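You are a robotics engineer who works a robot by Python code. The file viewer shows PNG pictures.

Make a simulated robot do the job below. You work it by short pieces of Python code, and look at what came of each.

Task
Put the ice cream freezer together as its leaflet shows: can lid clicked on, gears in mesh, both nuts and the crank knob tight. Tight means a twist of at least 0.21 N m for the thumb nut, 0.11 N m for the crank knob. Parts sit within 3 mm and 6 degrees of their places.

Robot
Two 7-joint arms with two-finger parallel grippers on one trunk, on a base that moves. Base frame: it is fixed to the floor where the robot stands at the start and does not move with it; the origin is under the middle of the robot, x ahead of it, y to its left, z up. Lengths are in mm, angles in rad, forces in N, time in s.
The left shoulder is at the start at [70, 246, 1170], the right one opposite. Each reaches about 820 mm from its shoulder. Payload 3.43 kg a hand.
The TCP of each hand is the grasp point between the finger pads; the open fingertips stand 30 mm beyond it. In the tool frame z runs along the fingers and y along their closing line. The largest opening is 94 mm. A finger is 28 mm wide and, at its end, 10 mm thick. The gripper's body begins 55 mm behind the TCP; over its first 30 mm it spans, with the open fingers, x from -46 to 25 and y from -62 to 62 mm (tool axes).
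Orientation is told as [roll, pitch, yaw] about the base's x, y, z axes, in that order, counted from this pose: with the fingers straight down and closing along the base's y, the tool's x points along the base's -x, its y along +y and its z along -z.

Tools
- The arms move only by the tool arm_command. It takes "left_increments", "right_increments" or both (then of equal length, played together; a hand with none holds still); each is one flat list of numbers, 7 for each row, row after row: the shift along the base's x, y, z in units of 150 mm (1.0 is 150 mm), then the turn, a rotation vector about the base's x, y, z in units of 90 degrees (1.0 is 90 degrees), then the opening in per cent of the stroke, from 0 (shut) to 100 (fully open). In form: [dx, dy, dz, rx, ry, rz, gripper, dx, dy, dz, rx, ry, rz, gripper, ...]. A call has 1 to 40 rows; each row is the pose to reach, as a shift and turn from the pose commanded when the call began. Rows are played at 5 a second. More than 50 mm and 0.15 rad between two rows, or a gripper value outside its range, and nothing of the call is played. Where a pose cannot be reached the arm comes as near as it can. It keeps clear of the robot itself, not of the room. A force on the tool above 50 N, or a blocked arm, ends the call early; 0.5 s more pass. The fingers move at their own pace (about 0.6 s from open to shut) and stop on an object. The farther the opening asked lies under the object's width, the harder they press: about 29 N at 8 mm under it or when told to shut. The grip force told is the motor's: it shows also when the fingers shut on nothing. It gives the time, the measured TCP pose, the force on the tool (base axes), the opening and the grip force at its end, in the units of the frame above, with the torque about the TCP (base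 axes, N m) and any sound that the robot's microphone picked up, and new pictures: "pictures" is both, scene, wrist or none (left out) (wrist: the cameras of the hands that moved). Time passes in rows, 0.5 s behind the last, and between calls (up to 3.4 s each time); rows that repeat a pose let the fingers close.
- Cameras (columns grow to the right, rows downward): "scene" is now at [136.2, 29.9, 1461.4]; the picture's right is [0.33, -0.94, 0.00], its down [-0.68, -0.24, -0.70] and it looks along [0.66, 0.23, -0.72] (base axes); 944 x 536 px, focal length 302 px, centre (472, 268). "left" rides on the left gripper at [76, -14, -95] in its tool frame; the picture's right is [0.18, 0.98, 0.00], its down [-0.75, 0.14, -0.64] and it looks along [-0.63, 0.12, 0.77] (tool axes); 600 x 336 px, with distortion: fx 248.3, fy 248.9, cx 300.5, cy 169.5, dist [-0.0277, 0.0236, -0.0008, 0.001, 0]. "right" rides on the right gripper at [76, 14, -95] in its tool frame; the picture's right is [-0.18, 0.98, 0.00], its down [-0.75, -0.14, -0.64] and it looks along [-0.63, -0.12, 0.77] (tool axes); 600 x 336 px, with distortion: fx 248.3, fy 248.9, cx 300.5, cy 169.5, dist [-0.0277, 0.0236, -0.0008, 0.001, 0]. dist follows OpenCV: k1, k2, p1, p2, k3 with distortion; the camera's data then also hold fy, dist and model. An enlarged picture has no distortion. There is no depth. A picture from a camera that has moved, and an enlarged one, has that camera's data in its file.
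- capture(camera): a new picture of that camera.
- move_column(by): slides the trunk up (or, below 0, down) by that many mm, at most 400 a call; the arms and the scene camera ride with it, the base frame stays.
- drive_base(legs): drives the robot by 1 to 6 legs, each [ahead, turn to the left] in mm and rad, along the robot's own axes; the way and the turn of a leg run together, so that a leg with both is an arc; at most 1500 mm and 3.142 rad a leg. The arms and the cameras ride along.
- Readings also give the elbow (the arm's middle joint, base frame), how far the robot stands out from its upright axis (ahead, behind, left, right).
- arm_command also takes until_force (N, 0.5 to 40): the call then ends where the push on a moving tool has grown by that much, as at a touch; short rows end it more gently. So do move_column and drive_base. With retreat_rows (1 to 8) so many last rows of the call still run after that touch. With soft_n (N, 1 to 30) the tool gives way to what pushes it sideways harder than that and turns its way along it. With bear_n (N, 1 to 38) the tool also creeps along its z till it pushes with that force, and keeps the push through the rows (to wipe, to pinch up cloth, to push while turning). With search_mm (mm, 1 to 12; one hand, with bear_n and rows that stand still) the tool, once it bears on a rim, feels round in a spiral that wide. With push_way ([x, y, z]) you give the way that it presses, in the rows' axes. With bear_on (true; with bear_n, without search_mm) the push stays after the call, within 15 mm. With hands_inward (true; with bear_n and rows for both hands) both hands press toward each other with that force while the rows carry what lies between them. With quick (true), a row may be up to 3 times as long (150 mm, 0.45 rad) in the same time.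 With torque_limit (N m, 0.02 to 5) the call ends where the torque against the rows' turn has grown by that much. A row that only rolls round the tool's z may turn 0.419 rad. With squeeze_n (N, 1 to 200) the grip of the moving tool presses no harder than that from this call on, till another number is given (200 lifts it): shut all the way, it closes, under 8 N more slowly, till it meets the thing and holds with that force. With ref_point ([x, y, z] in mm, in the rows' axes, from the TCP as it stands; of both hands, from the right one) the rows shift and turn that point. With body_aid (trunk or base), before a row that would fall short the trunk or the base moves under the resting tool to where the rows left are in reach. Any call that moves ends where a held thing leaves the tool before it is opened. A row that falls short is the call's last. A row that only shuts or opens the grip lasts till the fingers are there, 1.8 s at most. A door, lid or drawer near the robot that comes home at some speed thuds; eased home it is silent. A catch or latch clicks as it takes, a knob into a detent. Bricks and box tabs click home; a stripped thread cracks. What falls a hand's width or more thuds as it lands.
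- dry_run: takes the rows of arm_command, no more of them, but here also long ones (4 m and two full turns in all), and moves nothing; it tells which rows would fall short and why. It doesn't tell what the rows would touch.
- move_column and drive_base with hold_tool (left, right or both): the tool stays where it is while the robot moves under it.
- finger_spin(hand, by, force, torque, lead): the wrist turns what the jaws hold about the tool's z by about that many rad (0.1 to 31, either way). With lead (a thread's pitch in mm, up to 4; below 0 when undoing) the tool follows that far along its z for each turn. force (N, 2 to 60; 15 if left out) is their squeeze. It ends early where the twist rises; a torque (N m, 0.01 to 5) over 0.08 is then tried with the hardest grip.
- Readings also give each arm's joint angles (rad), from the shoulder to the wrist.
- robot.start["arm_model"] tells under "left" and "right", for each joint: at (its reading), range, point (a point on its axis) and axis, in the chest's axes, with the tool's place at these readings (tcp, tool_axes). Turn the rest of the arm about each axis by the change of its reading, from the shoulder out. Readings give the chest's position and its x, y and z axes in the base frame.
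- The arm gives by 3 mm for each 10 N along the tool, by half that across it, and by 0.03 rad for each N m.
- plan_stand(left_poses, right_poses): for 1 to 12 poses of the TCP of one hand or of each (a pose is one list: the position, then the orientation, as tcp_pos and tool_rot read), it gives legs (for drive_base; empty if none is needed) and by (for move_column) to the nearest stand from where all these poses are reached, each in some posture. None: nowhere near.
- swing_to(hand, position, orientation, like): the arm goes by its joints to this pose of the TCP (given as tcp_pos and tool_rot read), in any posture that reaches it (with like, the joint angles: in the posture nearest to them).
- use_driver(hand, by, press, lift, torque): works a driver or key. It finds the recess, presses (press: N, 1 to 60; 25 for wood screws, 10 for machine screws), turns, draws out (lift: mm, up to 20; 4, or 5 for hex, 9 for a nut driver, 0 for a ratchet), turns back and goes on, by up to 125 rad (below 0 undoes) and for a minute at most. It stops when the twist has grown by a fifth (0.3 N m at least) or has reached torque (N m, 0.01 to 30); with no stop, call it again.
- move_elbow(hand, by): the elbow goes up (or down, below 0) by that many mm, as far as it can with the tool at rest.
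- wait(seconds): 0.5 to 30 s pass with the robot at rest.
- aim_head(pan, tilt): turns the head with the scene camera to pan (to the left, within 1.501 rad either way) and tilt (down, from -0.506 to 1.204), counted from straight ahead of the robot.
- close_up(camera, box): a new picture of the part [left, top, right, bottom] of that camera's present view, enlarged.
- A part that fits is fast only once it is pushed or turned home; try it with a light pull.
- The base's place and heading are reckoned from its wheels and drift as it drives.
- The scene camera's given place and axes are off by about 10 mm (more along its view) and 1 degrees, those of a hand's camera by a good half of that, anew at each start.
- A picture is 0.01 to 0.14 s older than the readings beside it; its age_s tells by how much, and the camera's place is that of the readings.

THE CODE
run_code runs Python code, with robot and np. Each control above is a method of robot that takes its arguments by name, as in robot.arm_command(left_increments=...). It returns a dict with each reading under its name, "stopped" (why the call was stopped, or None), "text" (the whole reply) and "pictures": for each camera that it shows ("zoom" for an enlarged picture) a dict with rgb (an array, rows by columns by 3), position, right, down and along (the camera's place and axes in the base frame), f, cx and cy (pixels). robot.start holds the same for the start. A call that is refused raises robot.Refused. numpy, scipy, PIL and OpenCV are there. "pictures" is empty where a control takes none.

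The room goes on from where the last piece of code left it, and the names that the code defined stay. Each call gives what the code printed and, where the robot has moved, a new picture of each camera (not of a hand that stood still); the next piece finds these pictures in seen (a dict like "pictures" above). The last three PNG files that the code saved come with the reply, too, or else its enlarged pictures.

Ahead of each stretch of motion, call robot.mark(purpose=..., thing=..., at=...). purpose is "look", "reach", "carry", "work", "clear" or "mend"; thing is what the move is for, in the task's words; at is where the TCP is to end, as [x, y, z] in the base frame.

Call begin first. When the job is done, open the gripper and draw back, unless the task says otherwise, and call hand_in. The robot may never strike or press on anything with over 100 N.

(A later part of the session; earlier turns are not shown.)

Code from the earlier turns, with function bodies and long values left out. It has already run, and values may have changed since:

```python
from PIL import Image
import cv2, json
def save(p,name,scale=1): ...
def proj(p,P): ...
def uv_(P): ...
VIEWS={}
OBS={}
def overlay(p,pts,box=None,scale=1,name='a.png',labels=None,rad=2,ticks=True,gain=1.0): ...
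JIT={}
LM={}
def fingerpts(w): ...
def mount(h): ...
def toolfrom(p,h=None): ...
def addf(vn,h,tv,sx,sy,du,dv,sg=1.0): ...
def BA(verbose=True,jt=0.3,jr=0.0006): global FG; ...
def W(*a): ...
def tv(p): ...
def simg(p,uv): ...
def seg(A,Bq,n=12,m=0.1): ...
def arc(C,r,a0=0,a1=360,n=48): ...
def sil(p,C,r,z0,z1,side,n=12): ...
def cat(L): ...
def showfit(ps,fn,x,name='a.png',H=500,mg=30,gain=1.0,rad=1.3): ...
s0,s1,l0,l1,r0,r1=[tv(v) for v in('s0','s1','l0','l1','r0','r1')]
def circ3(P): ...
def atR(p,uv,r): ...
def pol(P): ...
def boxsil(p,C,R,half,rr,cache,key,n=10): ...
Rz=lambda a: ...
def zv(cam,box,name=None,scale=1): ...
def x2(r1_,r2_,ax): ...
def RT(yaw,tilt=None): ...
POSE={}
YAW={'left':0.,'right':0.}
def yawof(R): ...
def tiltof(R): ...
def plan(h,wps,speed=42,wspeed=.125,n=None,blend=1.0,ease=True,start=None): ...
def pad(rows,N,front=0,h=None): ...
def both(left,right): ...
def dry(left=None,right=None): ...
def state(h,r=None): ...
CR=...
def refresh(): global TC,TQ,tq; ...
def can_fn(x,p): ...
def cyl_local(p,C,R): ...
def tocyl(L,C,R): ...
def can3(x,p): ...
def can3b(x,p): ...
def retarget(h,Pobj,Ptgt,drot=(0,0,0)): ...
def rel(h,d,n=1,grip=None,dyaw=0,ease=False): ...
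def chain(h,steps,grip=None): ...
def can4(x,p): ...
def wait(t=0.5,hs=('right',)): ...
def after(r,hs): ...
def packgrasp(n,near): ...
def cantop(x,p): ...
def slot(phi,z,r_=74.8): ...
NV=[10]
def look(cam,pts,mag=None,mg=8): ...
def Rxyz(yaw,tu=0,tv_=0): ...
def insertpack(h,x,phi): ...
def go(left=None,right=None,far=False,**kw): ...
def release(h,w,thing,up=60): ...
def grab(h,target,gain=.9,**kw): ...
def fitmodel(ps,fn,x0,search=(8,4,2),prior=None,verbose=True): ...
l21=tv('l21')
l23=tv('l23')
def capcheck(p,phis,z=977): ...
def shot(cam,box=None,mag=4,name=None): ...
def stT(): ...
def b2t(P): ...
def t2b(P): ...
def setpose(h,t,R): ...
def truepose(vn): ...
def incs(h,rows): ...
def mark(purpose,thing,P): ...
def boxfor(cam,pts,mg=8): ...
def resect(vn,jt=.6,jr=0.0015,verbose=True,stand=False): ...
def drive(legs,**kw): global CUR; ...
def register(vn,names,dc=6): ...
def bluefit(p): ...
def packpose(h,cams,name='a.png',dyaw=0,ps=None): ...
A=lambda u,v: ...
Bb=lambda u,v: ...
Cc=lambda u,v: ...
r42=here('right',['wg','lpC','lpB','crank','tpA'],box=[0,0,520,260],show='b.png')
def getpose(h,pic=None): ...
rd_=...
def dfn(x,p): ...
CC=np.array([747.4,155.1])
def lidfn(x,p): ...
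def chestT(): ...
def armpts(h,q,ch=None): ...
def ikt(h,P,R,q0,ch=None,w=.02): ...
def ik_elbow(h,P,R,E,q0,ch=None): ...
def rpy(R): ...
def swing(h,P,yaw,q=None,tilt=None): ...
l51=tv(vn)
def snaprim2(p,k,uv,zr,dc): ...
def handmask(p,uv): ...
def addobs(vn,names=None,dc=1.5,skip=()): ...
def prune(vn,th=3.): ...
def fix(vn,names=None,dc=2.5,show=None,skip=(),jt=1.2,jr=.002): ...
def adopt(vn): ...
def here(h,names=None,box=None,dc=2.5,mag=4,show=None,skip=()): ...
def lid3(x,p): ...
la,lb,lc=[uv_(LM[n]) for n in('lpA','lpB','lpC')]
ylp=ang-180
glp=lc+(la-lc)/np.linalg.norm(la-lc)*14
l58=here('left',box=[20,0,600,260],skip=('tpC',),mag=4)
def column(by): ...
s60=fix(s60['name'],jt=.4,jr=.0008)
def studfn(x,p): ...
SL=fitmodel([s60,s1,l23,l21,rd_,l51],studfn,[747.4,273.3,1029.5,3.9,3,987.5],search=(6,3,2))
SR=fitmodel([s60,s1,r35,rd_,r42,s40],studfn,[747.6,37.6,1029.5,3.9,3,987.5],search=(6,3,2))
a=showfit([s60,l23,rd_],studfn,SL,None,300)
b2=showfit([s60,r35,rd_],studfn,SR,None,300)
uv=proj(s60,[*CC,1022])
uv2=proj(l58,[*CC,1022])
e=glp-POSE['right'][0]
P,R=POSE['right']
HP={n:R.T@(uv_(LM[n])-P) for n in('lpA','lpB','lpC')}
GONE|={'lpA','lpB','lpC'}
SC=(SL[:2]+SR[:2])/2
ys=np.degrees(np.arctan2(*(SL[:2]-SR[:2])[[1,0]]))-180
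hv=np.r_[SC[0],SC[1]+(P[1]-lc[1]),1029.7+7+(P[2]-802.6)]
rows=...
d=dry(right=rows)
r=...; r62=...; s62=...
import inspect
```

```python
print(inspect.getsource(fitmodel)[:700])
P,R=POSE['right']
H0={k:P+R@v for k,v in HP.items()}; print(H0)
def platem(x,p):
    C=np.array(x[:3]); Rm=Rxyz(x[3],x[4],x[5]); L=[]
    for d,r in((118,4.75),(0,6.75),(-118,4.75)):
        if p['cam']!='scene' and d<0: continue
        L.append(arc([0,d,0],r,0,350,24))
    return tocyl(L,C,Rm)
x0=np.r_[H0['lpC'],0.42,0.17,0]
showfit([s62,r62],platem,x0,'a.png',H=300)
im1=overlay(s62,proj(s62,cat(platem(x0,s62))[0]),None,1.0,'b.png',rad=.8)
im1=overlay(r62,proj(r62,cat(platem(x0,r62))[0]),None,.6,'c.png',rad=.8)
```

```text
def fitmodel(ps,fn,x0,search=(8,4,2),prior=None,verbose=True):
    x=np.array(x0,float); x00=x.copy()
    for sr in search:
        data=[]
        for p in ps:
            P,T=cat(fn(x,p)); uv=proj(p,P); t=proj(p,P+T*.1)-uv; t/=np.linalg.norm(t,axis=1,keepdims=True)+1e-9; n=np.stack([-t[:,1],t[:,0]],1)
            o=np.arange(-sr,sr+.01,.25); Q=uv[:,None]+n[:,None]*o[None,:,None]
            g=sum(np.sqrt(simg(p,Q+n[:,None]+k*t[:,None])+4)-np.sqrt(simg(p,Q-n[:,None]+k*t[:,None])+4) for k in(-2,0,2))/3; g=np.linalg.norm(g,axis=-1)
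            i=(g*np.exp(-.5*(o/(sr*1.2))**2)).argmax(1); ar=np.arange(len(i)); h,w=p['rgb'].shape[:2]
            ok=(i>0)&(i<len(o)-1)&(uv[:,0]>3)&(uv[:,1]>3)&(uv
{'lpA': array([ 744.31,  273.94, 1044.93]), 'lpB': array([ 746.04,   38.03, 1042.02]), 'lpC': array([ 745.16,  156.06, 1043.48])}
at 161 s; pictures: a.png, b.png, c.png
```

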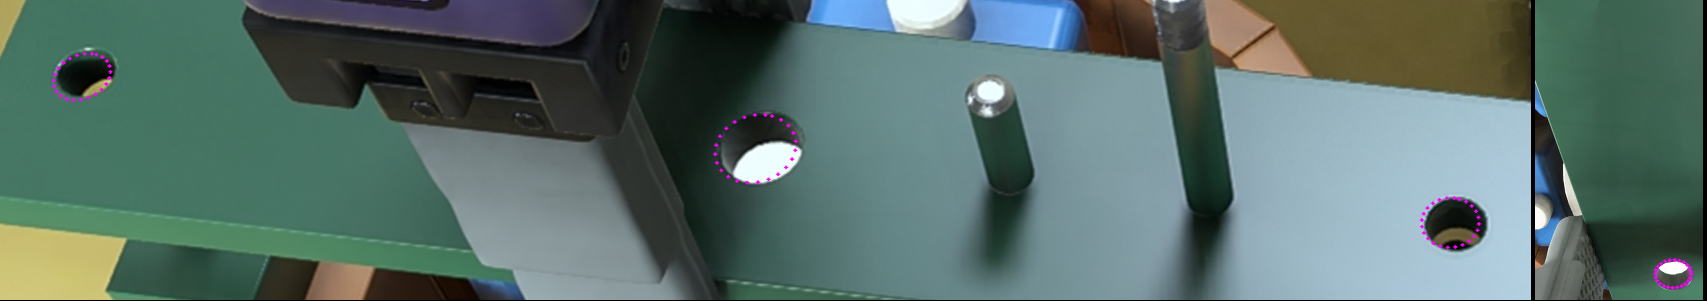

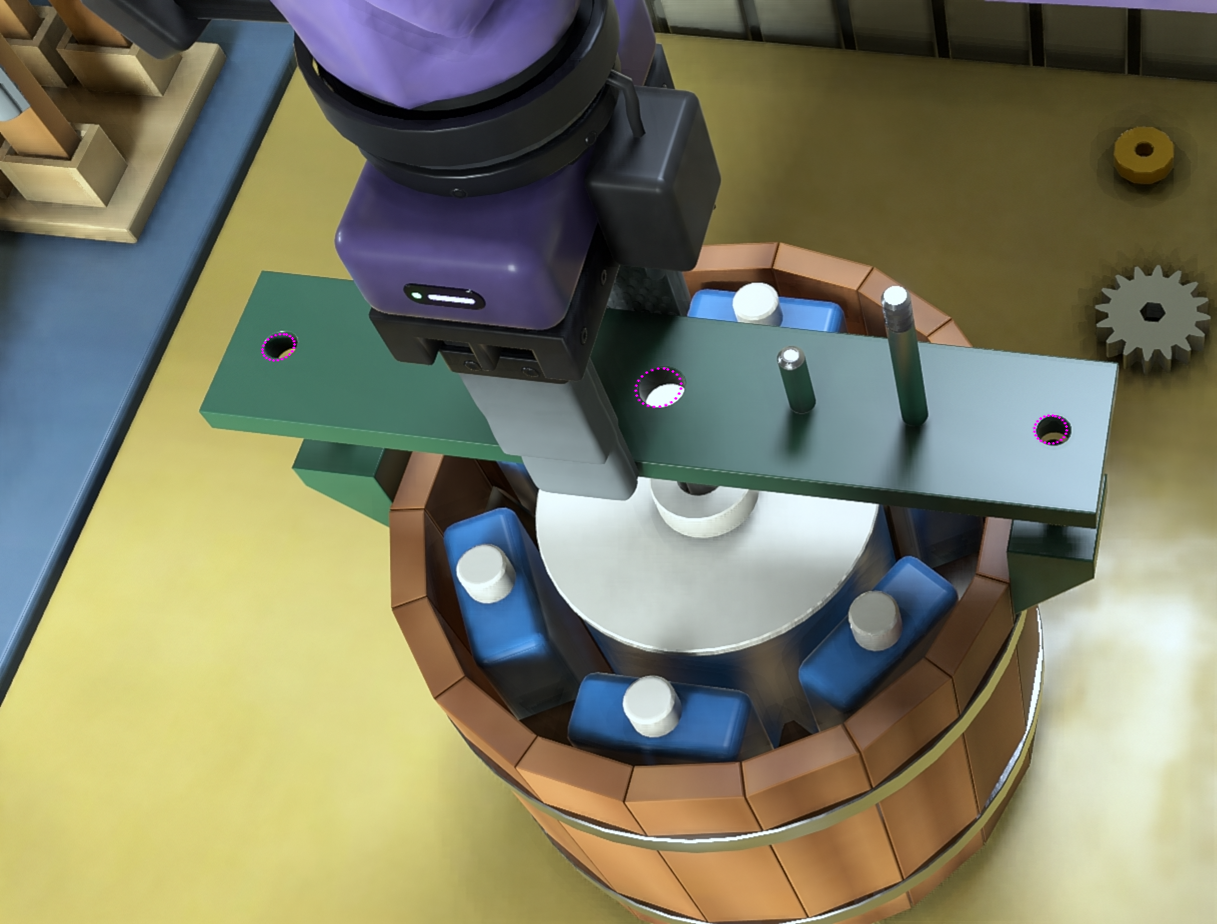

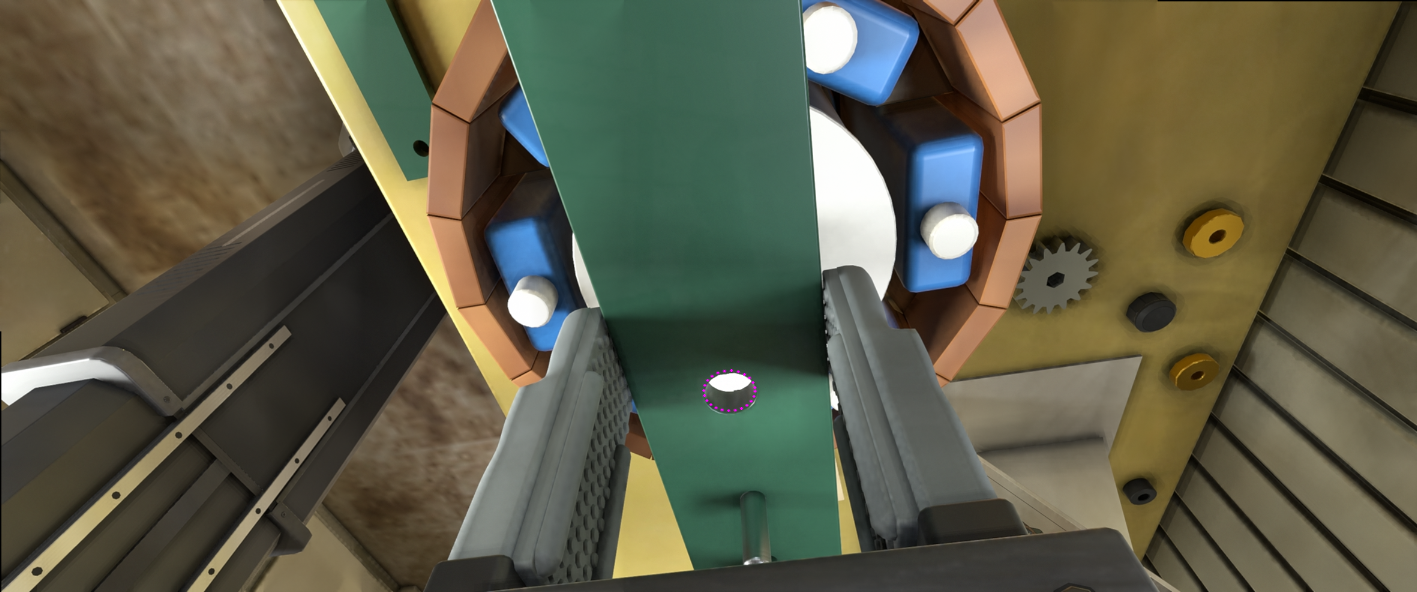

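```python
def platem(x,p):
    C=np.array(x[:3]); Rm=Rxyz(x[3],x[4],x[5]); L=[]; hw=x[6]; hl=x[7]
    if p['cam']=='scene':
        for d,r in((118,4.75),(0,6.75),(-118,4.75)): L.append(arc([0,d,0],r,0,350,24))
        L+=[seg([hw,-hl,0],[hw,-85,0],8),seg([hw,-60,0],[hw,-5,0],8),seg([hw,108,0],[hw,hl,0],6),seg([-hw,hl,0],[hw,hl,0],10),seg([-hw,-hl,0],[hw,-hl,0],10),
            seg([-hw,-hl,0],[-hw,-5,0],14),seg([-hw,45,0],[-hw,hl,0],14),seg([-hw,-hl,-6],[-hw,-5,-6],14),seg([-hw,45,-6],[-hw,hl,-6],14)]
    else:
        L+=[arc([0,0,0],6.75,0,350,24),seg([hw,40,0],[hw,95,0],14),seg([-hw,40,0],[-hw,100,0],14),seg([-hw,-60,0],[-hw,-15,0],8),seg([hw,-60,0],[hw,-25,0],8)]
    return tocyl(L,C,Rm)
x0=np.r_[H0['lpC']+[0.2,-.5,0],0.42,0.7,0,26.5,133]
xp=fitmodel([s62,r62],platem,x0,search=(6,3,2),prior=[2,2,2,1,1,1,1,2])
showfit([s62],platem,xp,'a.png',H=420,rad=1.0); showfit([r62],platem,xp,'b.png',H=700,rad=1)
Rm=Rxyz(*xp[3:6]); print('A',xp[:3]+Rm@[0,118,0],'B',xp[:3]+Rm@[0,-118,0]); print(SL,SR,SC)
```

```text
[ 745.32  155.14 1043.58    0.39    0.62    0.3    25.8   133.59] med res 0.45 n 208
A [ 744.52  273.13 1044.86] B [ 746.12   37.15 1042.3 ]
[ 747.19  273.64 1029.99    4.      2.98  988.67] [ 747.52   37.79 1029.25    3.79    3.49  988.54] [747.36 155.72]
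at 161 s; pictures: a.png, b.png
```

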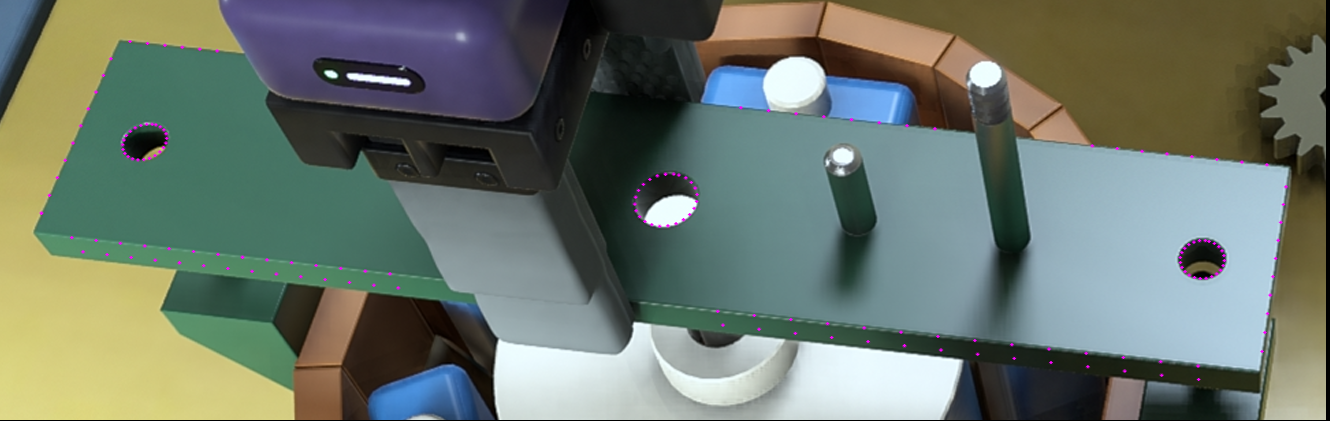

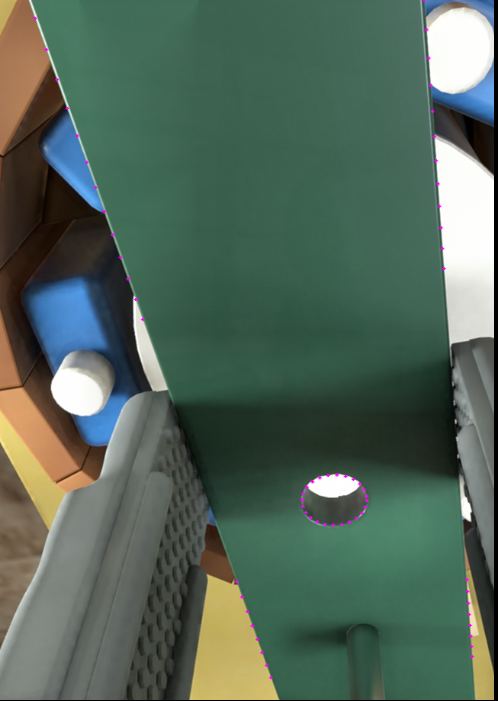

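```python
def platem(x,p):
    C=np.array(x[:3]); Rm=Rxyz(x[3],x[4],x[5]); L=[]; hw=x[6]; hl=x[7]; th=x[8]
    if p['cam']=='scene':
        for d,r in((118,4.75),(0,6.75),(-118,4.75)): L.append(arc([0,d,0],r,0,350,24))
        L+=[seg([hw,-hl,0],[hw,-85,0],8),seg([hw,-60,0],[hw,-5,0],8),seg([hw,108,0],[hw,hl,0],6),seg([-hw,hl,0],[hw,hl,0],10),seg([-hw,-hl,0],[hw,-hl,0],10),
            seg([-hw,-hl,0],[-hw,-5,0],14),seg([-hw,45,0],[-hw,hl,0],14),seg([-hw,-hl,-th],[-hw,-5,-th],14),seg([-hw,45,-th],[-hw,hl,-th],14)]
    else:
        L+=[arc([0,0,0],6.75,0,350,24),seg([hw,40,0],[hw,95,0],14),seg([-hw,40,0],[-hw,100,0],14),seg([-hw,-60,0],[-hw,-15,0],8),seg([hw,-60,0],[hw,-25,0],8)]
    return tocyl(L,C,Rm)
xp=fitmodel([s62,r62],platem,np.r_[xp,8.5],search=(4,3,2),prior=[2,2,2,1,1,1,1,2,2])
tg=retarget('right',xp[:3],[747.36,155.72,1029.8+xp[8]+2.0],(-xp[4],-xp[5]*.7,0.08-xp[3])); print(tg)
mark('carry','lower plate',tg[0]-[0,0,43])
r=go(right=plan('right',[tg],n=2))
```

```text
[ 745.33  155.14 1043.59    0.39    0.6     0.42   25.79  133.6     9.42] med res 0.33 n 232
(array([ 747.24,  170.9 , 1066.06]), np.float64(-89.88696849654006), None, array([-0.16, -0.25,  0.  ]))
right: P[ 747.89  171.12 1064.95] yaw -90.16 tilt[-0.44 -0.42] w 51.7 gf 29.3 F[ 0.24 -0.2  -4.2 ] T[ 0.08  0.03 -0.02] q[ 1.9  -0.28  1.37  1.26  1.44  1.69 -0.6 ] elb[ 689. -153. 1303.]
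t 162.7 chest z 1222.3 stopped: 
  lag right [-0.14 -0.23  0.25] miss [ 0.65  0.22 -1.11]
at 163 s; pictures: scene, right
```

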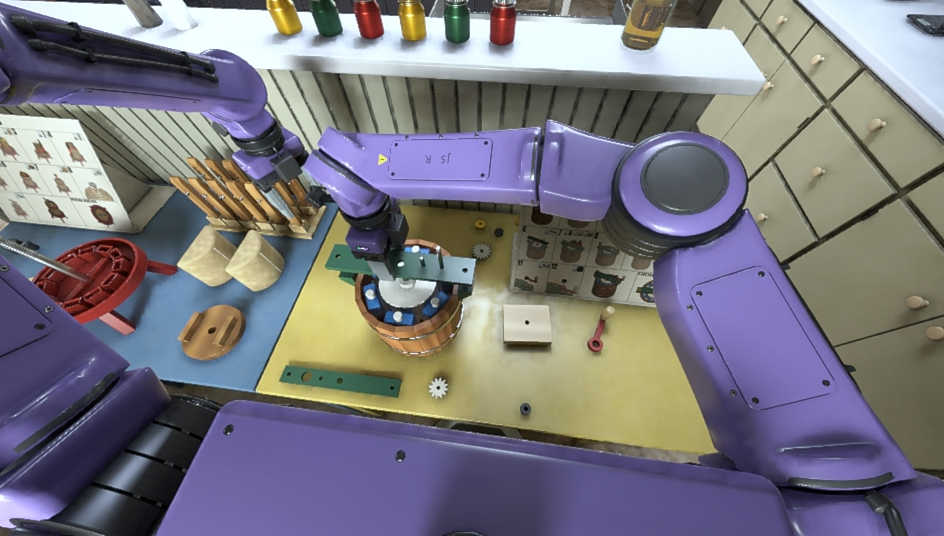

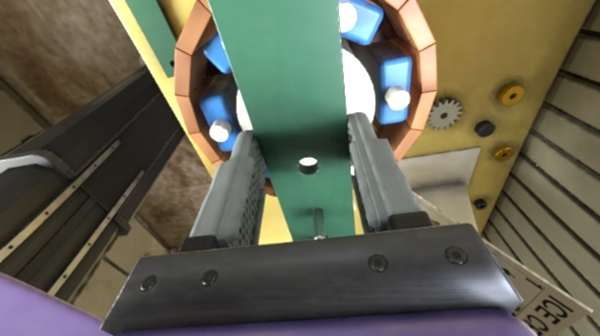

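```python
Pc=np.array([747.3,155.7,1040])
sv=look('scene',[[640,300,1045],[640,0,1045],[860,0,1045],[860,300,1045],[1050,40,810],[640,150,950]]); sn='s%d'%NV[0]; sv=fix(sn,jt=.4,jr=.0008)
rv=here('right')
xq=fitmodel([sv,rv],platem,np.r_[747.8,156,1040,-.2,-.3,-.1,xp[6:8],9.8],search=(6,3,2),prior=[2,2,2,1,1,1,1,2,1])
Rm=Rxyz(*xq[3:6]); print('A',xq[:3]+Rm@[0,118,0],'B',xq[:3]+Rm@[0,-118,0]); print(SL[:3],SR[:3],SC)
showfit([sv],platem,xq,'a.png',H=420,rad=1.0)
```

```text
s124 shift [ 0.07  0.02 -0.08] rot deg [ 0.    0.01 -0.01] stand [ 1.88 -0.89] -0.16 med 0.43 []
  used ['gg', 'nut1', 'rim2', 'rim3', 'rim4', 'rim10', 'rim11', 'rim12', 'rim13', 'rim14', 'rim15', 'rim16'] dropped []
r125 shift [-0.72  0.16  0.27] rot deg [ 0.03 -0.01 -0.02] stand [ 1.88 -0.89] -0.16 med 0.53 []
  used ['tpA', 'gg', 'nut1', 'rim3', 'rim4', 'rim5', 'rim11', 'rim13', 'nut2', 'sp2'] dropped ['wg', 'rim12']
right true TCP [ 748.05  170.86 1064.97] yaw -90.17 [-0.38 -0.44]
[ 748.18  155.8  1040.4    -0.23   -0.17   -0.1    25.74  133.59    9.59] med res 0.48 n 231
A [ 748.65  273.8  1040.05] B [ 747.71   37.8  1040.74]
[ 747.19  273.64 1029.99] [ 747.52   37.79 1029.25] [747.36 155.72]
at 163 s; pictures: a.png
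```

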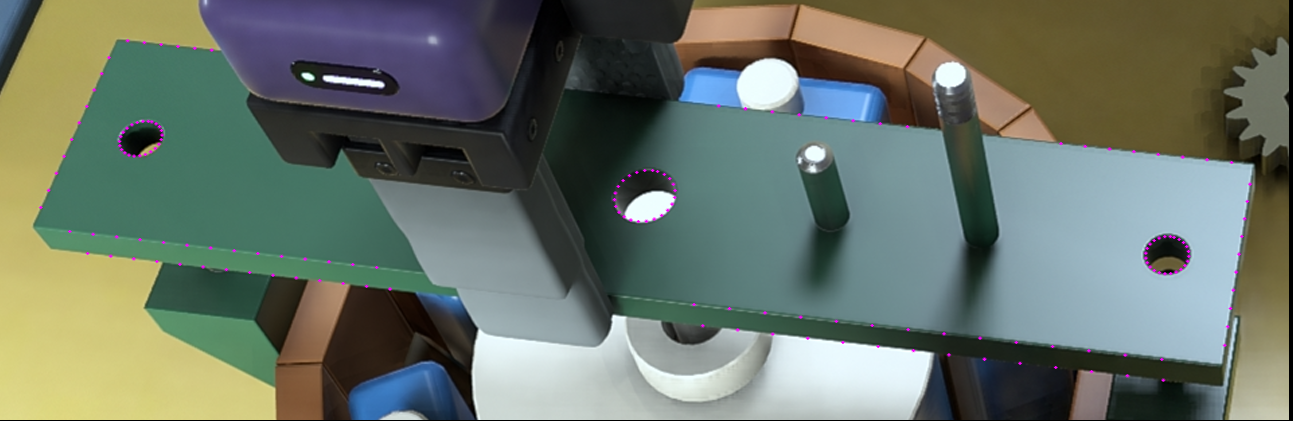

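```python
tg=retarget('right',xq[:3],[747.5,155.72,xq[2]],(.15,.1,0.25)); print(tg)
k=np.r_[tg[0],tg[1],tg[3],0]
rows=[k+np.r_[0,0,-dz,0,0,0,0,0] for dz in (0,1,3,6,10,15,20,25,30,35,38,41,43,45)]
mark('carry','lower plate',tg[0]-[0,0,42])
r=go(right=np.array(rows),until_force=7)
```

```text
(array([ 747.34,  170.71, 1065.01]), np.float64(-89.92413262439702), None, array([-0.23, -0.35,  0.  ]))
right: P[ 747.22  170.77 1022.99] yaw -90.22 tilt[-0.1  -0.23] w 51.7 gf 28.8 F[-0.63  0.03 -2.  ] T[-0.06  0.02  0.  ] q[ 1.81 -0.28  1.32  1.27  1.41  1.61 -0.55] elb[ 695. -154. 1282.]
t 166.4 chest z 1222.3 stopped: stopped in row 14 (right hand): the force on the tool changed by as much as was asked; the commanded pose now
at 166 s; pictures: scene, right
```

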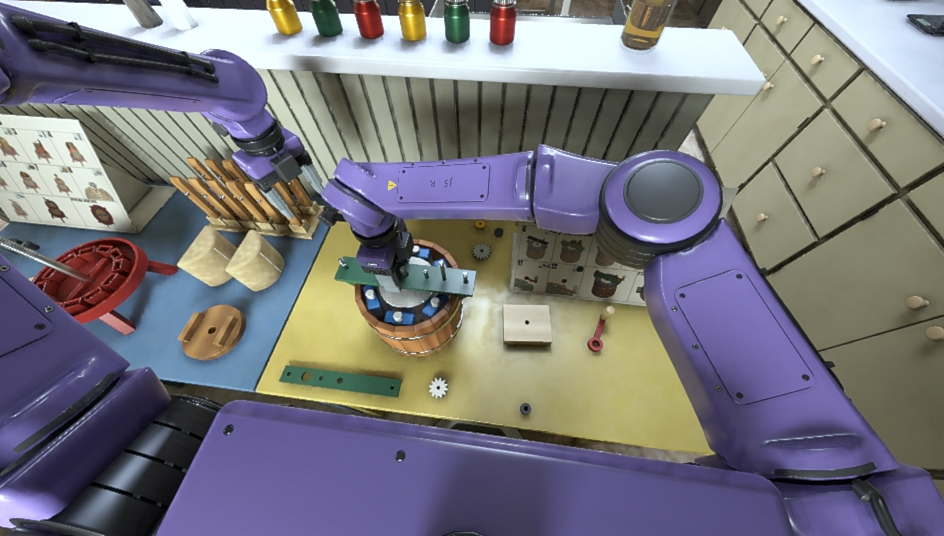

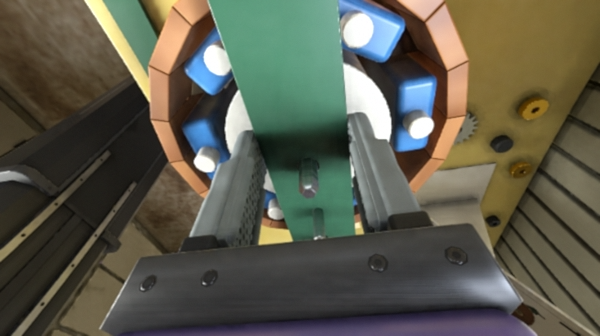

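```python
rv=here('right'); rvn='r%d'%NV[0]
NV[0]+=1; hn='r%d'%NV[0]; shot('right',[260,140,360,250],6,hn); 
print(JIT.get(rvn)); JIT[hn]=JIT[rvn]; rh=tv(hn); globals()[hn]=rh
sv=look('scene',[[640,300,1045],[640,0,1045],[860,0,1045],[860,300,1045],[1050,40,810],[640,150,950]]); sn='s%d'%NV[0]; sv=fix(sn,jt=.4,jr=.0008)
save(rh,'a.png'); save(sv,'b.png')
import os; print(os.getcwd(),sorted(os.listdir('.'))); print(rvn,hn,sn)
```

```text
r126 shift [-0.19 -0.73  0.54] rot deg [-0.03  0.01  0.06] stand [ 1.88 -0.89] -0.16 med 0.71 []
  used ['gg', 'nut1', 'rim3', 'rim4', 'rim5', 'rim11', 'rim12', 'rim13', 'rim16', 'nut2'] dropped []
right true TCP [ 747.66  170.15 1023.39] yaw -90.15 [-0.08 -0.21]
[ 0.08 -0.75  0.54 -0.    0.    0.  ]
s128 shift [ 0.09 -0.04 -0.03] rot deg [ 0.    0.01 -0.01] stand [ 1.88 -0.89] -0.16 med 0.45 []
  used ['gg', 'nut1', 'rim1', 'rim2', 'rim3', 'rim4', 'rim10', 'rim11', 'rim12', 'rim13', 'rim14', 'rim15', 'rim16'] dropped []
/workdir/runs/start0 ['.link', '.mark', '.new', '.shown', 'a.png', 'b.png', 'c.png', 'now.json', 'pics', 'printed.txt']
r126 r127 s128
at 166 s; pictures: a.png, b.png
```

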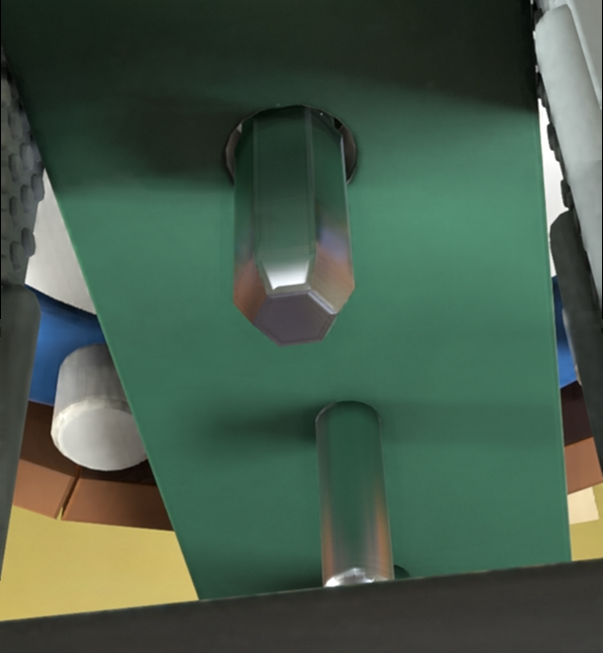

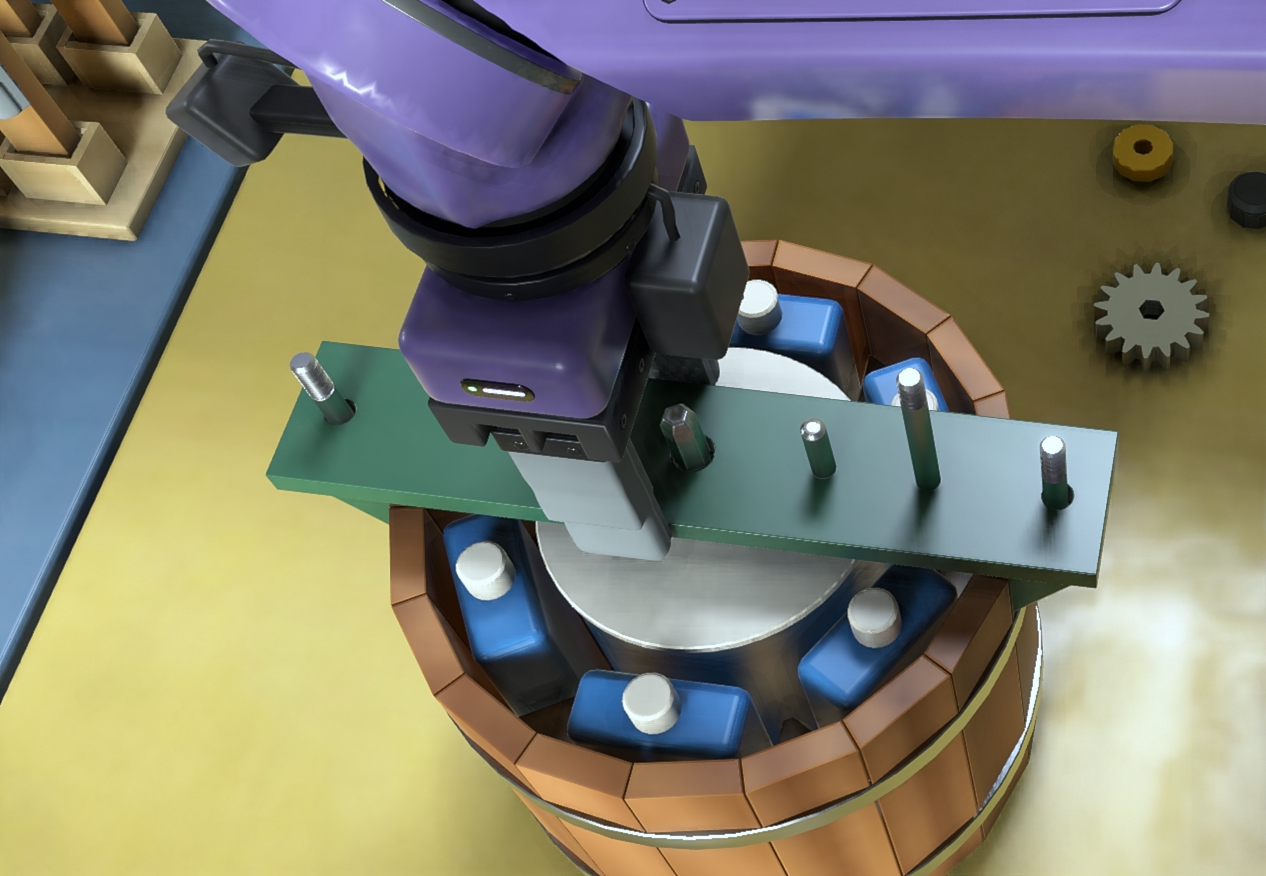

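```python
print({k:(v['cam'],v['rgb'].shape[:2]) for k,v in VIEWS.items()})
print(sorted({k[1] for k in OBS if k[0].startswith('leaf')}))
print({k:uv_(v).round(1).tolist() for k,v in LM.items() if k.startswith('leaf')})
def hexv(C,af,ph,z): 
    a=np.radians(ph+60*np.arange(7)); return np.c_[C[0]+af/np.sqrt(3)*np.cos(a),C[1]+af/np.sqrt(3)*np.sin(a),np.full(7,z)]
def hexm(x,p):
    C=x[:2]; ph,af,af2,z1,z2=x[2:7]; V0=hexv(C,af,ph,1000.5); V1=hexv(C,af,ph,z1); V2=hexv(C,af2,ph,z2); L=[seg(V2[i],V2[i+1],6,.2) for i in range(6)]
    e=p['position'][:2]-C; ea=np.degrees(np.arctan2(e[1],e[0]))
    for i in range(6):
        da=abs((ph+60*i-ea+180)%360-180)
        if da<115: L+=[seg(V0[i]+[0,0,4 if da>60 else 0],V1[i],10),seg(V1[i],V2[i],5,.2)]
    return L
xh=np.array([747.5,155.4,0,9.6,7,1016,1022.2])
showfit([rh,sv],hexm,xh,'a.png',H=500,gain=1.3)
```

```text
{'s0': ('scene', (1290, 2520)), 'l0': ('left', (1026, 2362)), 'r0': ('right', (987, 1502)), 's1': ('scene', (1799, 3179)), 'l1': ('left', (908, 1780)), 'r1': ('right', (1066, 2362)), 'l2': ('left', (986, 1661)), 'r2': ('right', (563, 1485)), 's3': ('scene', (1050, 944)), 'r3': ('right', (682, 1191)), 'l3': ('left', (593, 799)), 'r4': ('right', (1028, 1740)), 's4': ('scene', (780, 944)), 'r5': ('right', (592, 1014)), 's5': ('scene', (536, 944)), 'r5b': ('right', (592, 1014)), 's6': ('scene', (570, 960)), 'l6': ('left', (1026, 1780)), 'r6': ('right', (1066, 1509)), 's11': ('scene', (642, 944)), 'l12': ('left', (536, 601)), 'l20': ('left', (691, 1183)), 's13': ('scene', (647, 944)), 'l14': ('left', (556, 601)), 'l21': ('left', (1143, 1656)), 'l22': ('left', (980, 1175)), 'l23': ('left', (1027, 1975)), 's15': ('scene', (645, 944)), 'r16': ('right', (555, 601)), 's17': ('scene', (703, 944)), 's30': ('scene', (1260, 2730)),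 'r30': ('right', (691, 1549)), 'l30': ('left', (949, 1038)), 'l31': ('left', (514, 1624)), 's18': ('scene', (639, 944)), 'l19': ('left', (584, 601)), 's20': ('scene', (643, 944)), 'r21': ('right', (577, 602)), 'r22': ('right', (509, 1232)), 's23': ('scene', (588, 944)), 'r32': ('right', (435, 1228)), 's24': ('scene', (642, 944)), 'r25': ('right', (532, 601)), 'r33': ('right', (691, 1739)), 'r34': ('right', (789, 2131)), 'r35': ('right', (907, 2362)), 'r26': ('right', (609, 1260)), 'r27': ('right', (612, 1259)), 'r28': ('right', (617, 1267)), 's29': ('scene', (625, 944)), 's40': ('scene', (1410, 2430)), 'r101': ('right', (1026, 2055)), 's102': ('scene', (756, 944)), 'r103': ('right', (908, 1626)), 'r104': ('right', (907, 2130)), 'r105': ('right', (1136, 2180)), 's106': ('scene', (917, 965)), 'l107': ('left', (368, 600)), 'l108': ('left', (1182, 2359)), 'l52': ('left', (711, 713)), 's109': ('scene', (1290, 1529)), 'l110': ('left', (870, 1504)), 'l111': ('left', (870, 1503)), 'l112': ('left', (1027, 2133)), 's113': ('scene', (989, 1014)), 'l114': ('left', (1027, 2288)), 's115': ('scene', (786, 944)), 'l116': ('left', (1027, 2288)), 's117': ('scene', (786, 944)), 'l118': ('left', (1027, 2288)), 'r119': ('right', (987, 2363)), 's120': ('scene', (921, 958)), 'r121': ('right', (987, 1589)), 's122': ('scene', (924, 1217)), 'r123': ('right', (987, 2363)), 's124': ('scene', (877, 1266)), 'r125': ('right', (987, 2363)), 'r126': ('right', (987, 2363)), 'r127': ('right', (653, 603)), 's128': ('scene', (876, 1266))}
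['r1', 's0', 's1']
{'leaf0': [963.6, -105.1, 1022.8], 'leaf1': [910.8, -102.1, 931.1], 'leaf2': [860.6, -99.1, 843.8], 'leaf3': [964.2, -266.5, 1021.5], 'leaf4': [911.4, -259.4, 929.8], 'leaf5': [861.2, -252.6, 842.6], 'leaf6': [964.8, -427.7, 1020.2], 'leaf7': [912.0, -416.5, 928.6], 'leaf8': [861.9, -405.8, 841.5]}
at 166 s; pictures: a.png
```

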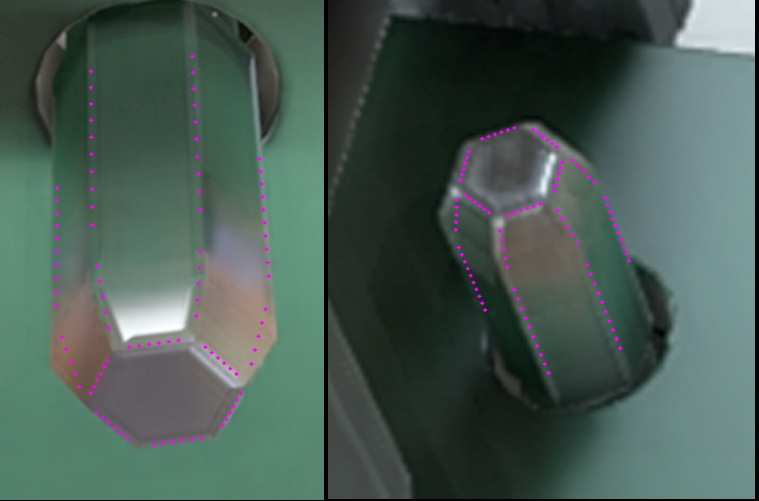

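```python
xh=fitmodel([rh,sv],hexm,[747.5,155.4,0,10,7.3,1018.5,1022.2],search=(4,3,2),prior=[1,1,5,.5,.5,2,1])
showfit([rh,sv],hexm,xh,'a.png',H=500,gain=1.3)
def pinm(x,p):
    C=x[:2]; r,zt=x[2:4]
    return [sil(p,C,r,1001,zt-3,s) for s in(-1,1)]+[arc([*C,zt],r-1,0,350,16)]
xs=fitmodel([rh,sv],pinm,[747.4,113,3.5,1018.6],search=(5,3,2),prior=[1,1,.5,3])
showfit([rh,sv],pinm,xs,'b.png',H=500,gain=1.3)
# leaflet
def rect(p,o,ex,ey,Wd,Hd,s):
    gx,gy=np.meshgrid(np.arange(int(Wd*s))/s,np.arange(int(Hd*s))/s); Pp=o+gx[...,None]*ex+gy[...,None]*ey
    uv=proj(p,Pp.reshape(-1,3)).reshape(*gx.shape,2).astype(np.float32); return cv2.remap(p['rgb'],uv[...,0],uv[...,1],cv2.INTER_CUBIC)
A=np.array([990,-56,1063.]); Bq=np.array([838,-56,804.]); ey=(Bq-A)/np.linalg.norm(Bq-A)
Image.fromarray(rect(r1,A,np.array([0,-1.,0]),ey,425,305,4)).save('c.png')
```

```text
[ 747.51  155.71   -0.56   10.02    7.13 1019.66 1022.49] med res 0.28 n 184
[ 747.4   112.23    3.84 1017.82] med res 0.13 n 71
at 166 s; pictures: a.png, b.png, c.png
```

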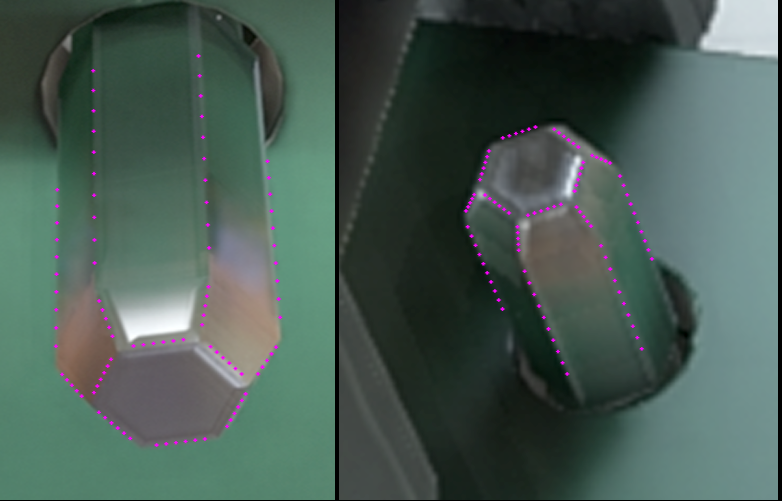

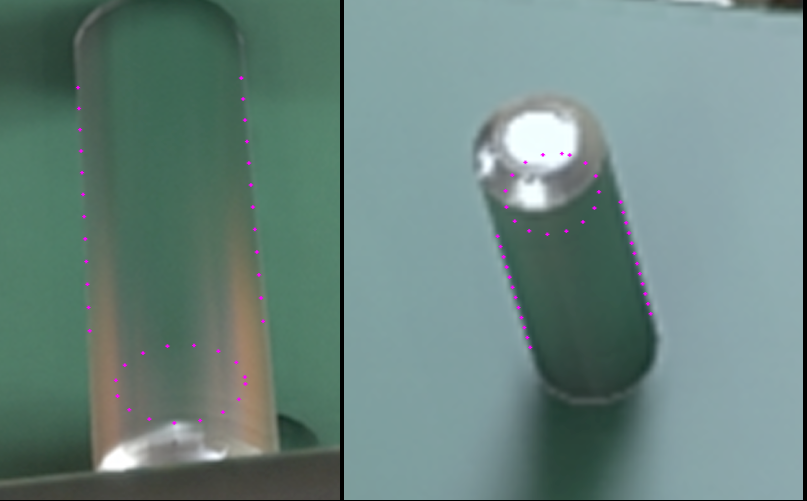

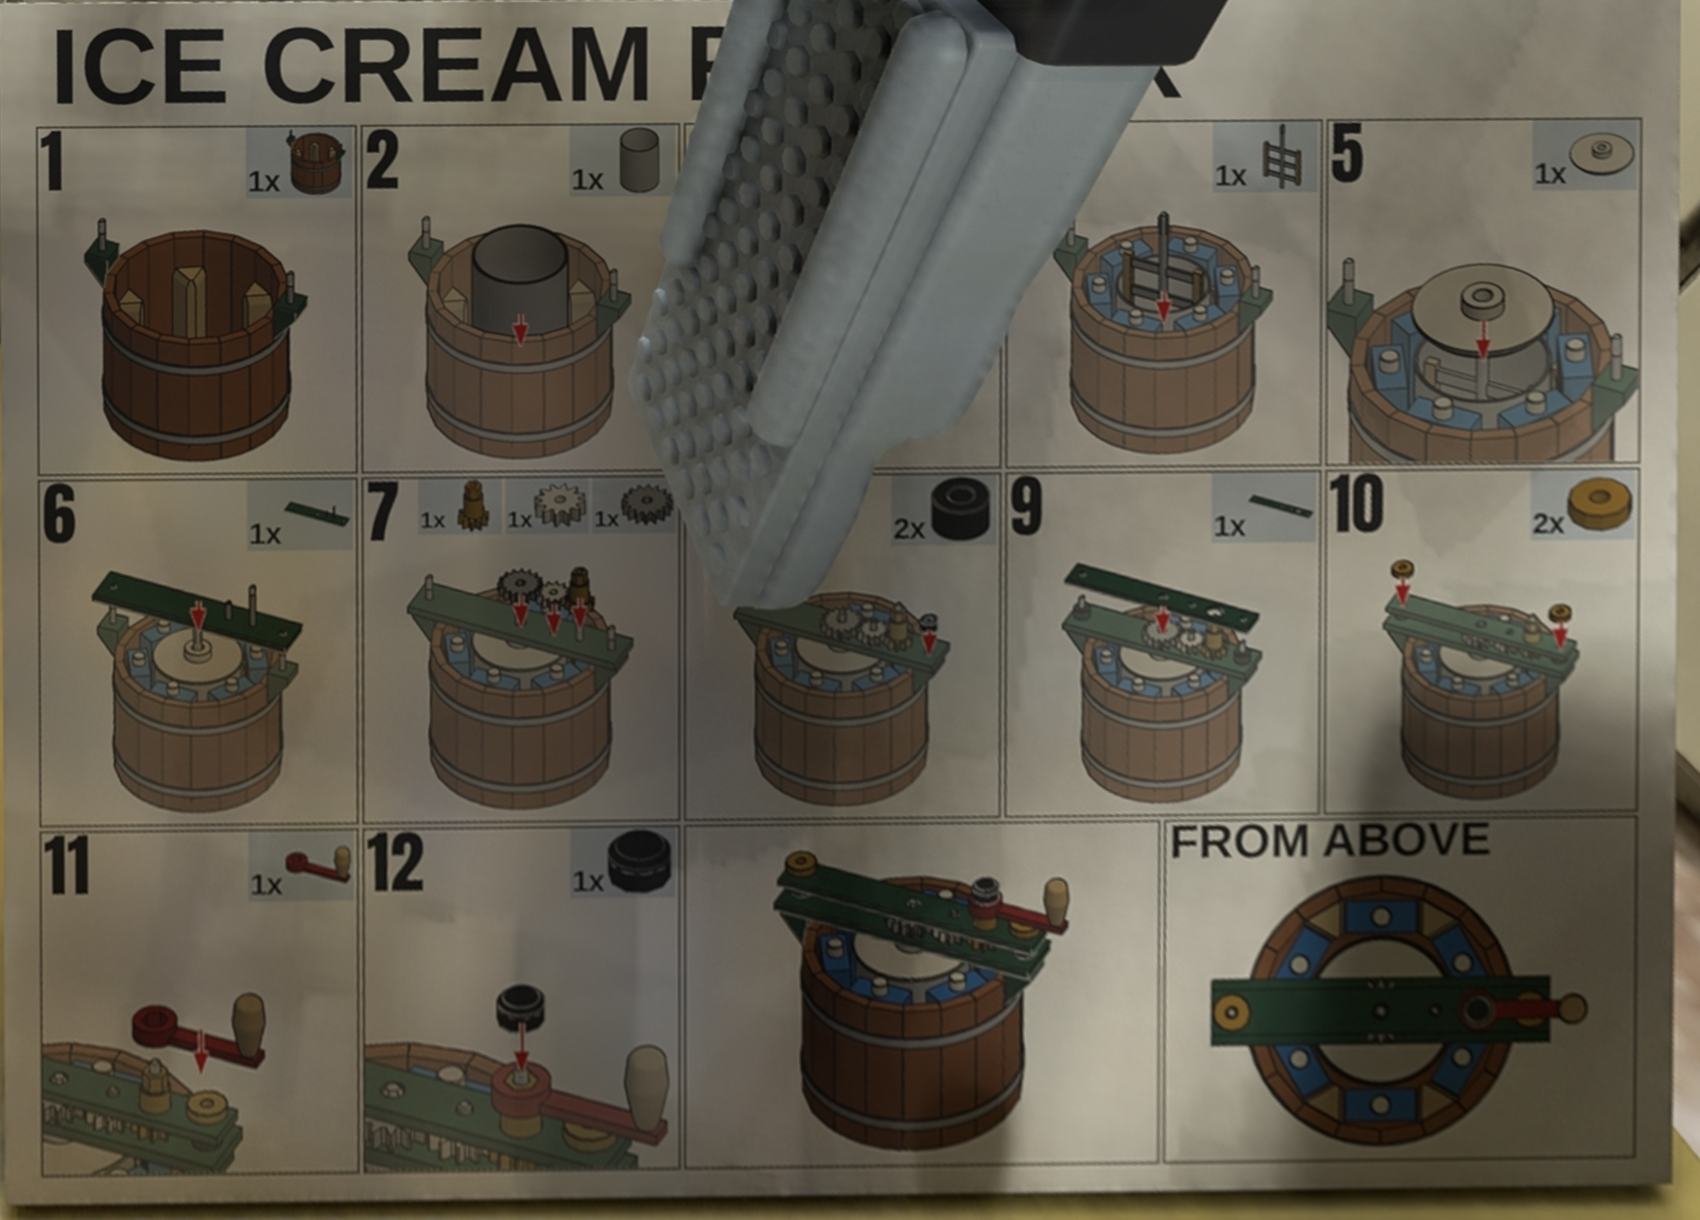

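```python
def pinm(x,p):
    C=x[:2]; r,zt=x[2:4]
    L=[sil(p,C,r,1001,zt-4,s) for s in(-1,1)]
    e=p['position'][:2]-C; ea=np.degrees(np.arctan2(e[1],e[0]))
    if p['cam']=='scene': L+=[arc([*C,zt],r-1.5,0,350,16)]
    return L+[arc([*C,zt-1.5],r,ea-80,ea+80,10),arc([*C,998.6],r,ea-80,ea+80,10)]
xs=fitmodel([rh,sv],pinm,[747.4,112.2,3.85,1023.5],search=(4,3,2),prior=[1,1,.5,3])
showfit([rh,sv],pinm,xs,'b.png',H=400,gain=1.3)
def top(p,C,half,s=8):
    """view from above of the plane z=C[2]: u up, v left"""
    return rect(p,np.array(C,float)+[half,half,0],np.array([0,-1.,0]),np.array([-1.,0,0]),2*half,2*half,s)
sw=look('scene',[[530,40,810],[640,300,970],[860,200,970],[1050,40,810],[540,420,810],[560,-130,810]]); swn='s%d'%NV[0]; sw=fix(swn,jt=.4,jr=.0008)
G=uv_(LM['gg']); I=uv_(LM['wg'])
Image.fromarray(np.hstack([top(sv,G,34,6),top(r125,G,34,6),top(l108,G,34,6),top(sw,I,34,6)])).save('a.png')
```

```text
[ 747.4   112.23    3.9  1024.08] med res 0.31 n 103
s129 shift [ 0.08 -0.   -0.19] rot deg [-0. -0.  0.] stand [ 1.88 -0.89] -0.16 med 0.32 []
  used ['tpA', 'tpC', 'tpI', 'tpP', 'tpB', 'wg', 'sp1', 'gg', 'nut1', 'rim1', 'rim2', 'rim3', 'rim4', 'rim10', 'rim11', 'rim12', 'rim13', 'rim14', 'rim15', 'rim16'] dropped []
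at 166 s; pictures: b.png, a.png
```

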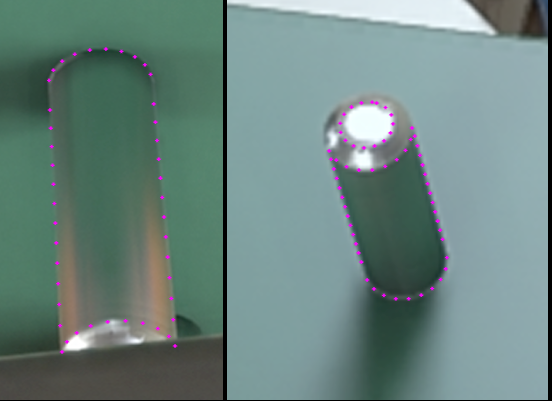

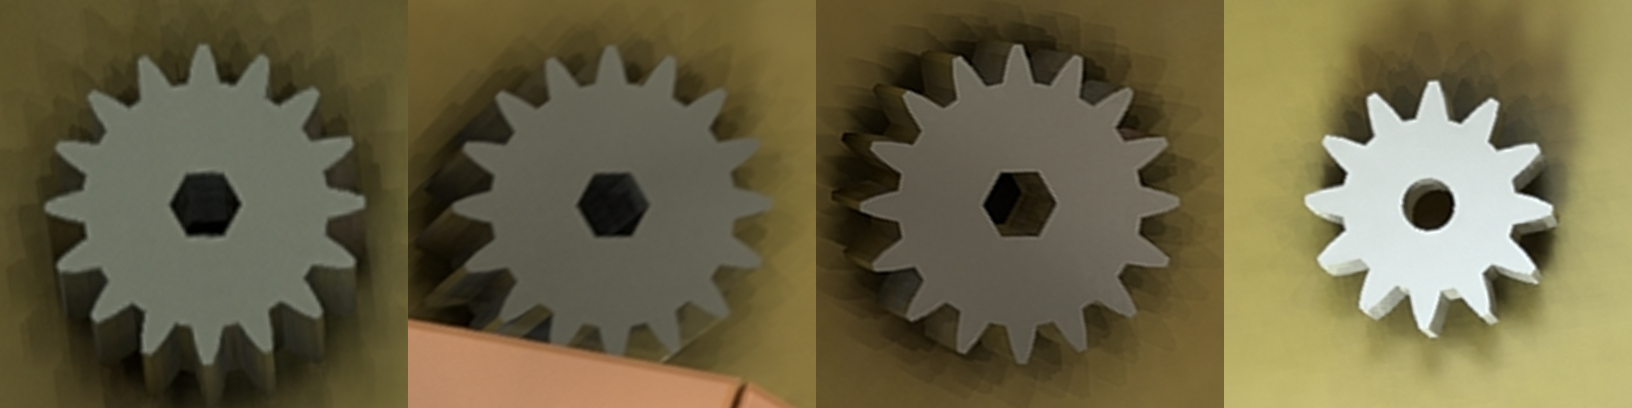

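```python
def teeth(N,rt,rr,wt,wr,ks=None,z=0,n=4):
    L=[]
    for k in (range(N) if ks is None else ks):
        Rk=Rz(2*np.pi*k/N)
        for s in(-1,1):
            a,t=seg([np.sqrt(rr**2-wr**2),s*wr,z],[rt,s*wt,z],n,.18); L.append((a@Rk.T,t@Rk.T))
        a,t=seg([rt,-wt,z],[rt,wt,z],1,.5); L.append((a@Rk.T,t@Rk.T))
        L.append(arc([0,0,z],rr,360*(k+.42)/N,360*(k+.58)/N,2))
    return L
def hexl(af,z=0,ph=0):
    V=hexv([0,0],af,ph,z); return [seg(V[i],V[i+1],5,.2) for i in range(6)]
def ggm(x,p): return tocyl(teeth(16,*x[4:8])+hexl(x[8],0,x[9]),np.array(x[:3]),Rxyz(x[3]))
xg=fitmodel([sv,l108],ggm,[*G,90.7,26.7,20.3,.7,2.9,10.5,0],search=(4,3,2),prior=[1,1,.7,3,1,1,1,1,1,3])
def wgm(x,p): return tocyl(teeth(12,*x[4:8])+[arc([0,0,0],x[8],0,350,24)],np.array(x[:3]),Rxyz(x[3]))
xi=fitmodel([sw],wgm,[*I,-1.5,20.7,14.3,.7,2.9,4.2],search=(4,3,2),prior=[1,1,.1,3,1,1,1,1,1])
Image.fromarray(np.hstack([showfit([sv,l108],ggm,xg,None,400),showfit([sw],wgm,xi,None,400)])).save('a.png')
yG=xg[3]-90+11.25-67.5; yI=xi[3]+15-90; print(yG,yI)
P0=POSE['right'][0]
st=np.r_[P0,YAW['right'],tiltof(POSE['right'][1]),64]
RR=plan('right',[(P0+[0,0,48],None,64),((640,125,1072),-82,58),((580,80,1030),yI,56),((583,78.5,900),yI,56)],start=st,blend=.7)
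LL=plan('left',[((935,230,1065),-90,68),((948.8,45,1000),yG,68),((948.8,27.9,905),yG,68)]); LL=pad(LL,len(LL)+4,front=4,h='left')
dry(left=LL,right=RR); print(RR[:,:4].round(0)); print(LL[:,:4].round(0))
```

```text
[948.81  27.84 810.56  90.87  26.65  20.49   0.96   2.86  10.34   0.03] med res 0.24 n 412
[582.9   78.45 810.77  -2.28  20.72  14.6    0.98   2.91   4.16] med res 0.04 n 155
-55.3789089262189 -77.28101030389966
{'left': 18, 'right': 18} every row is in reach
[[ 748.  170. 1037.  -90.]
 [ 741.  167. 1064.  -90.]
 [ 706.  153. 1072.  -87.]
 [ 670.  137. 1072.  -84.]
 [ 635.  120. 1066.  -82.]
 [ 606.   99. 1048.  -79.]
 [ 583.   82. 1021.  -78.]
 [ 581.   79.  982.  -77.]
 [ 582.   79.  942.  -77.]
 [ 583.   79.  914.  -77.]
 [ 583.   79.  900.  -77.]]
[[ 852.  373. 1087. -120.]
 [ 852.  373. 1087. -120.]
 [ 852.  373. 1087. -120.]
 [ 852.  373. 1087. -120.]
 [ 858.  362. 1086. -118.]
 [ 871.  340. 1082. -113.]
 [ 889.  309. 1077. -107.]
 [ 907.  277. 1072. -100.]
 [ 924.  246. 1067.  -93.]
 [ 935.  213. 1058.  -87.]
 [ 939.  178. 1047.  -80.]
 [ 942.  143. 1034.  -74.]
 [ 944.  108. 1022.  -67.]
 [ 947.   72. 1009.  -61.]
 [ 949.   45.  982.  -56.]
 [ 949.   35.  945.  -55.]
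 [ 949.   30.  918.  -55.]
 [ 949.   28.  905.  -55.]]
at 166 s; pictures: scene, a.png
```

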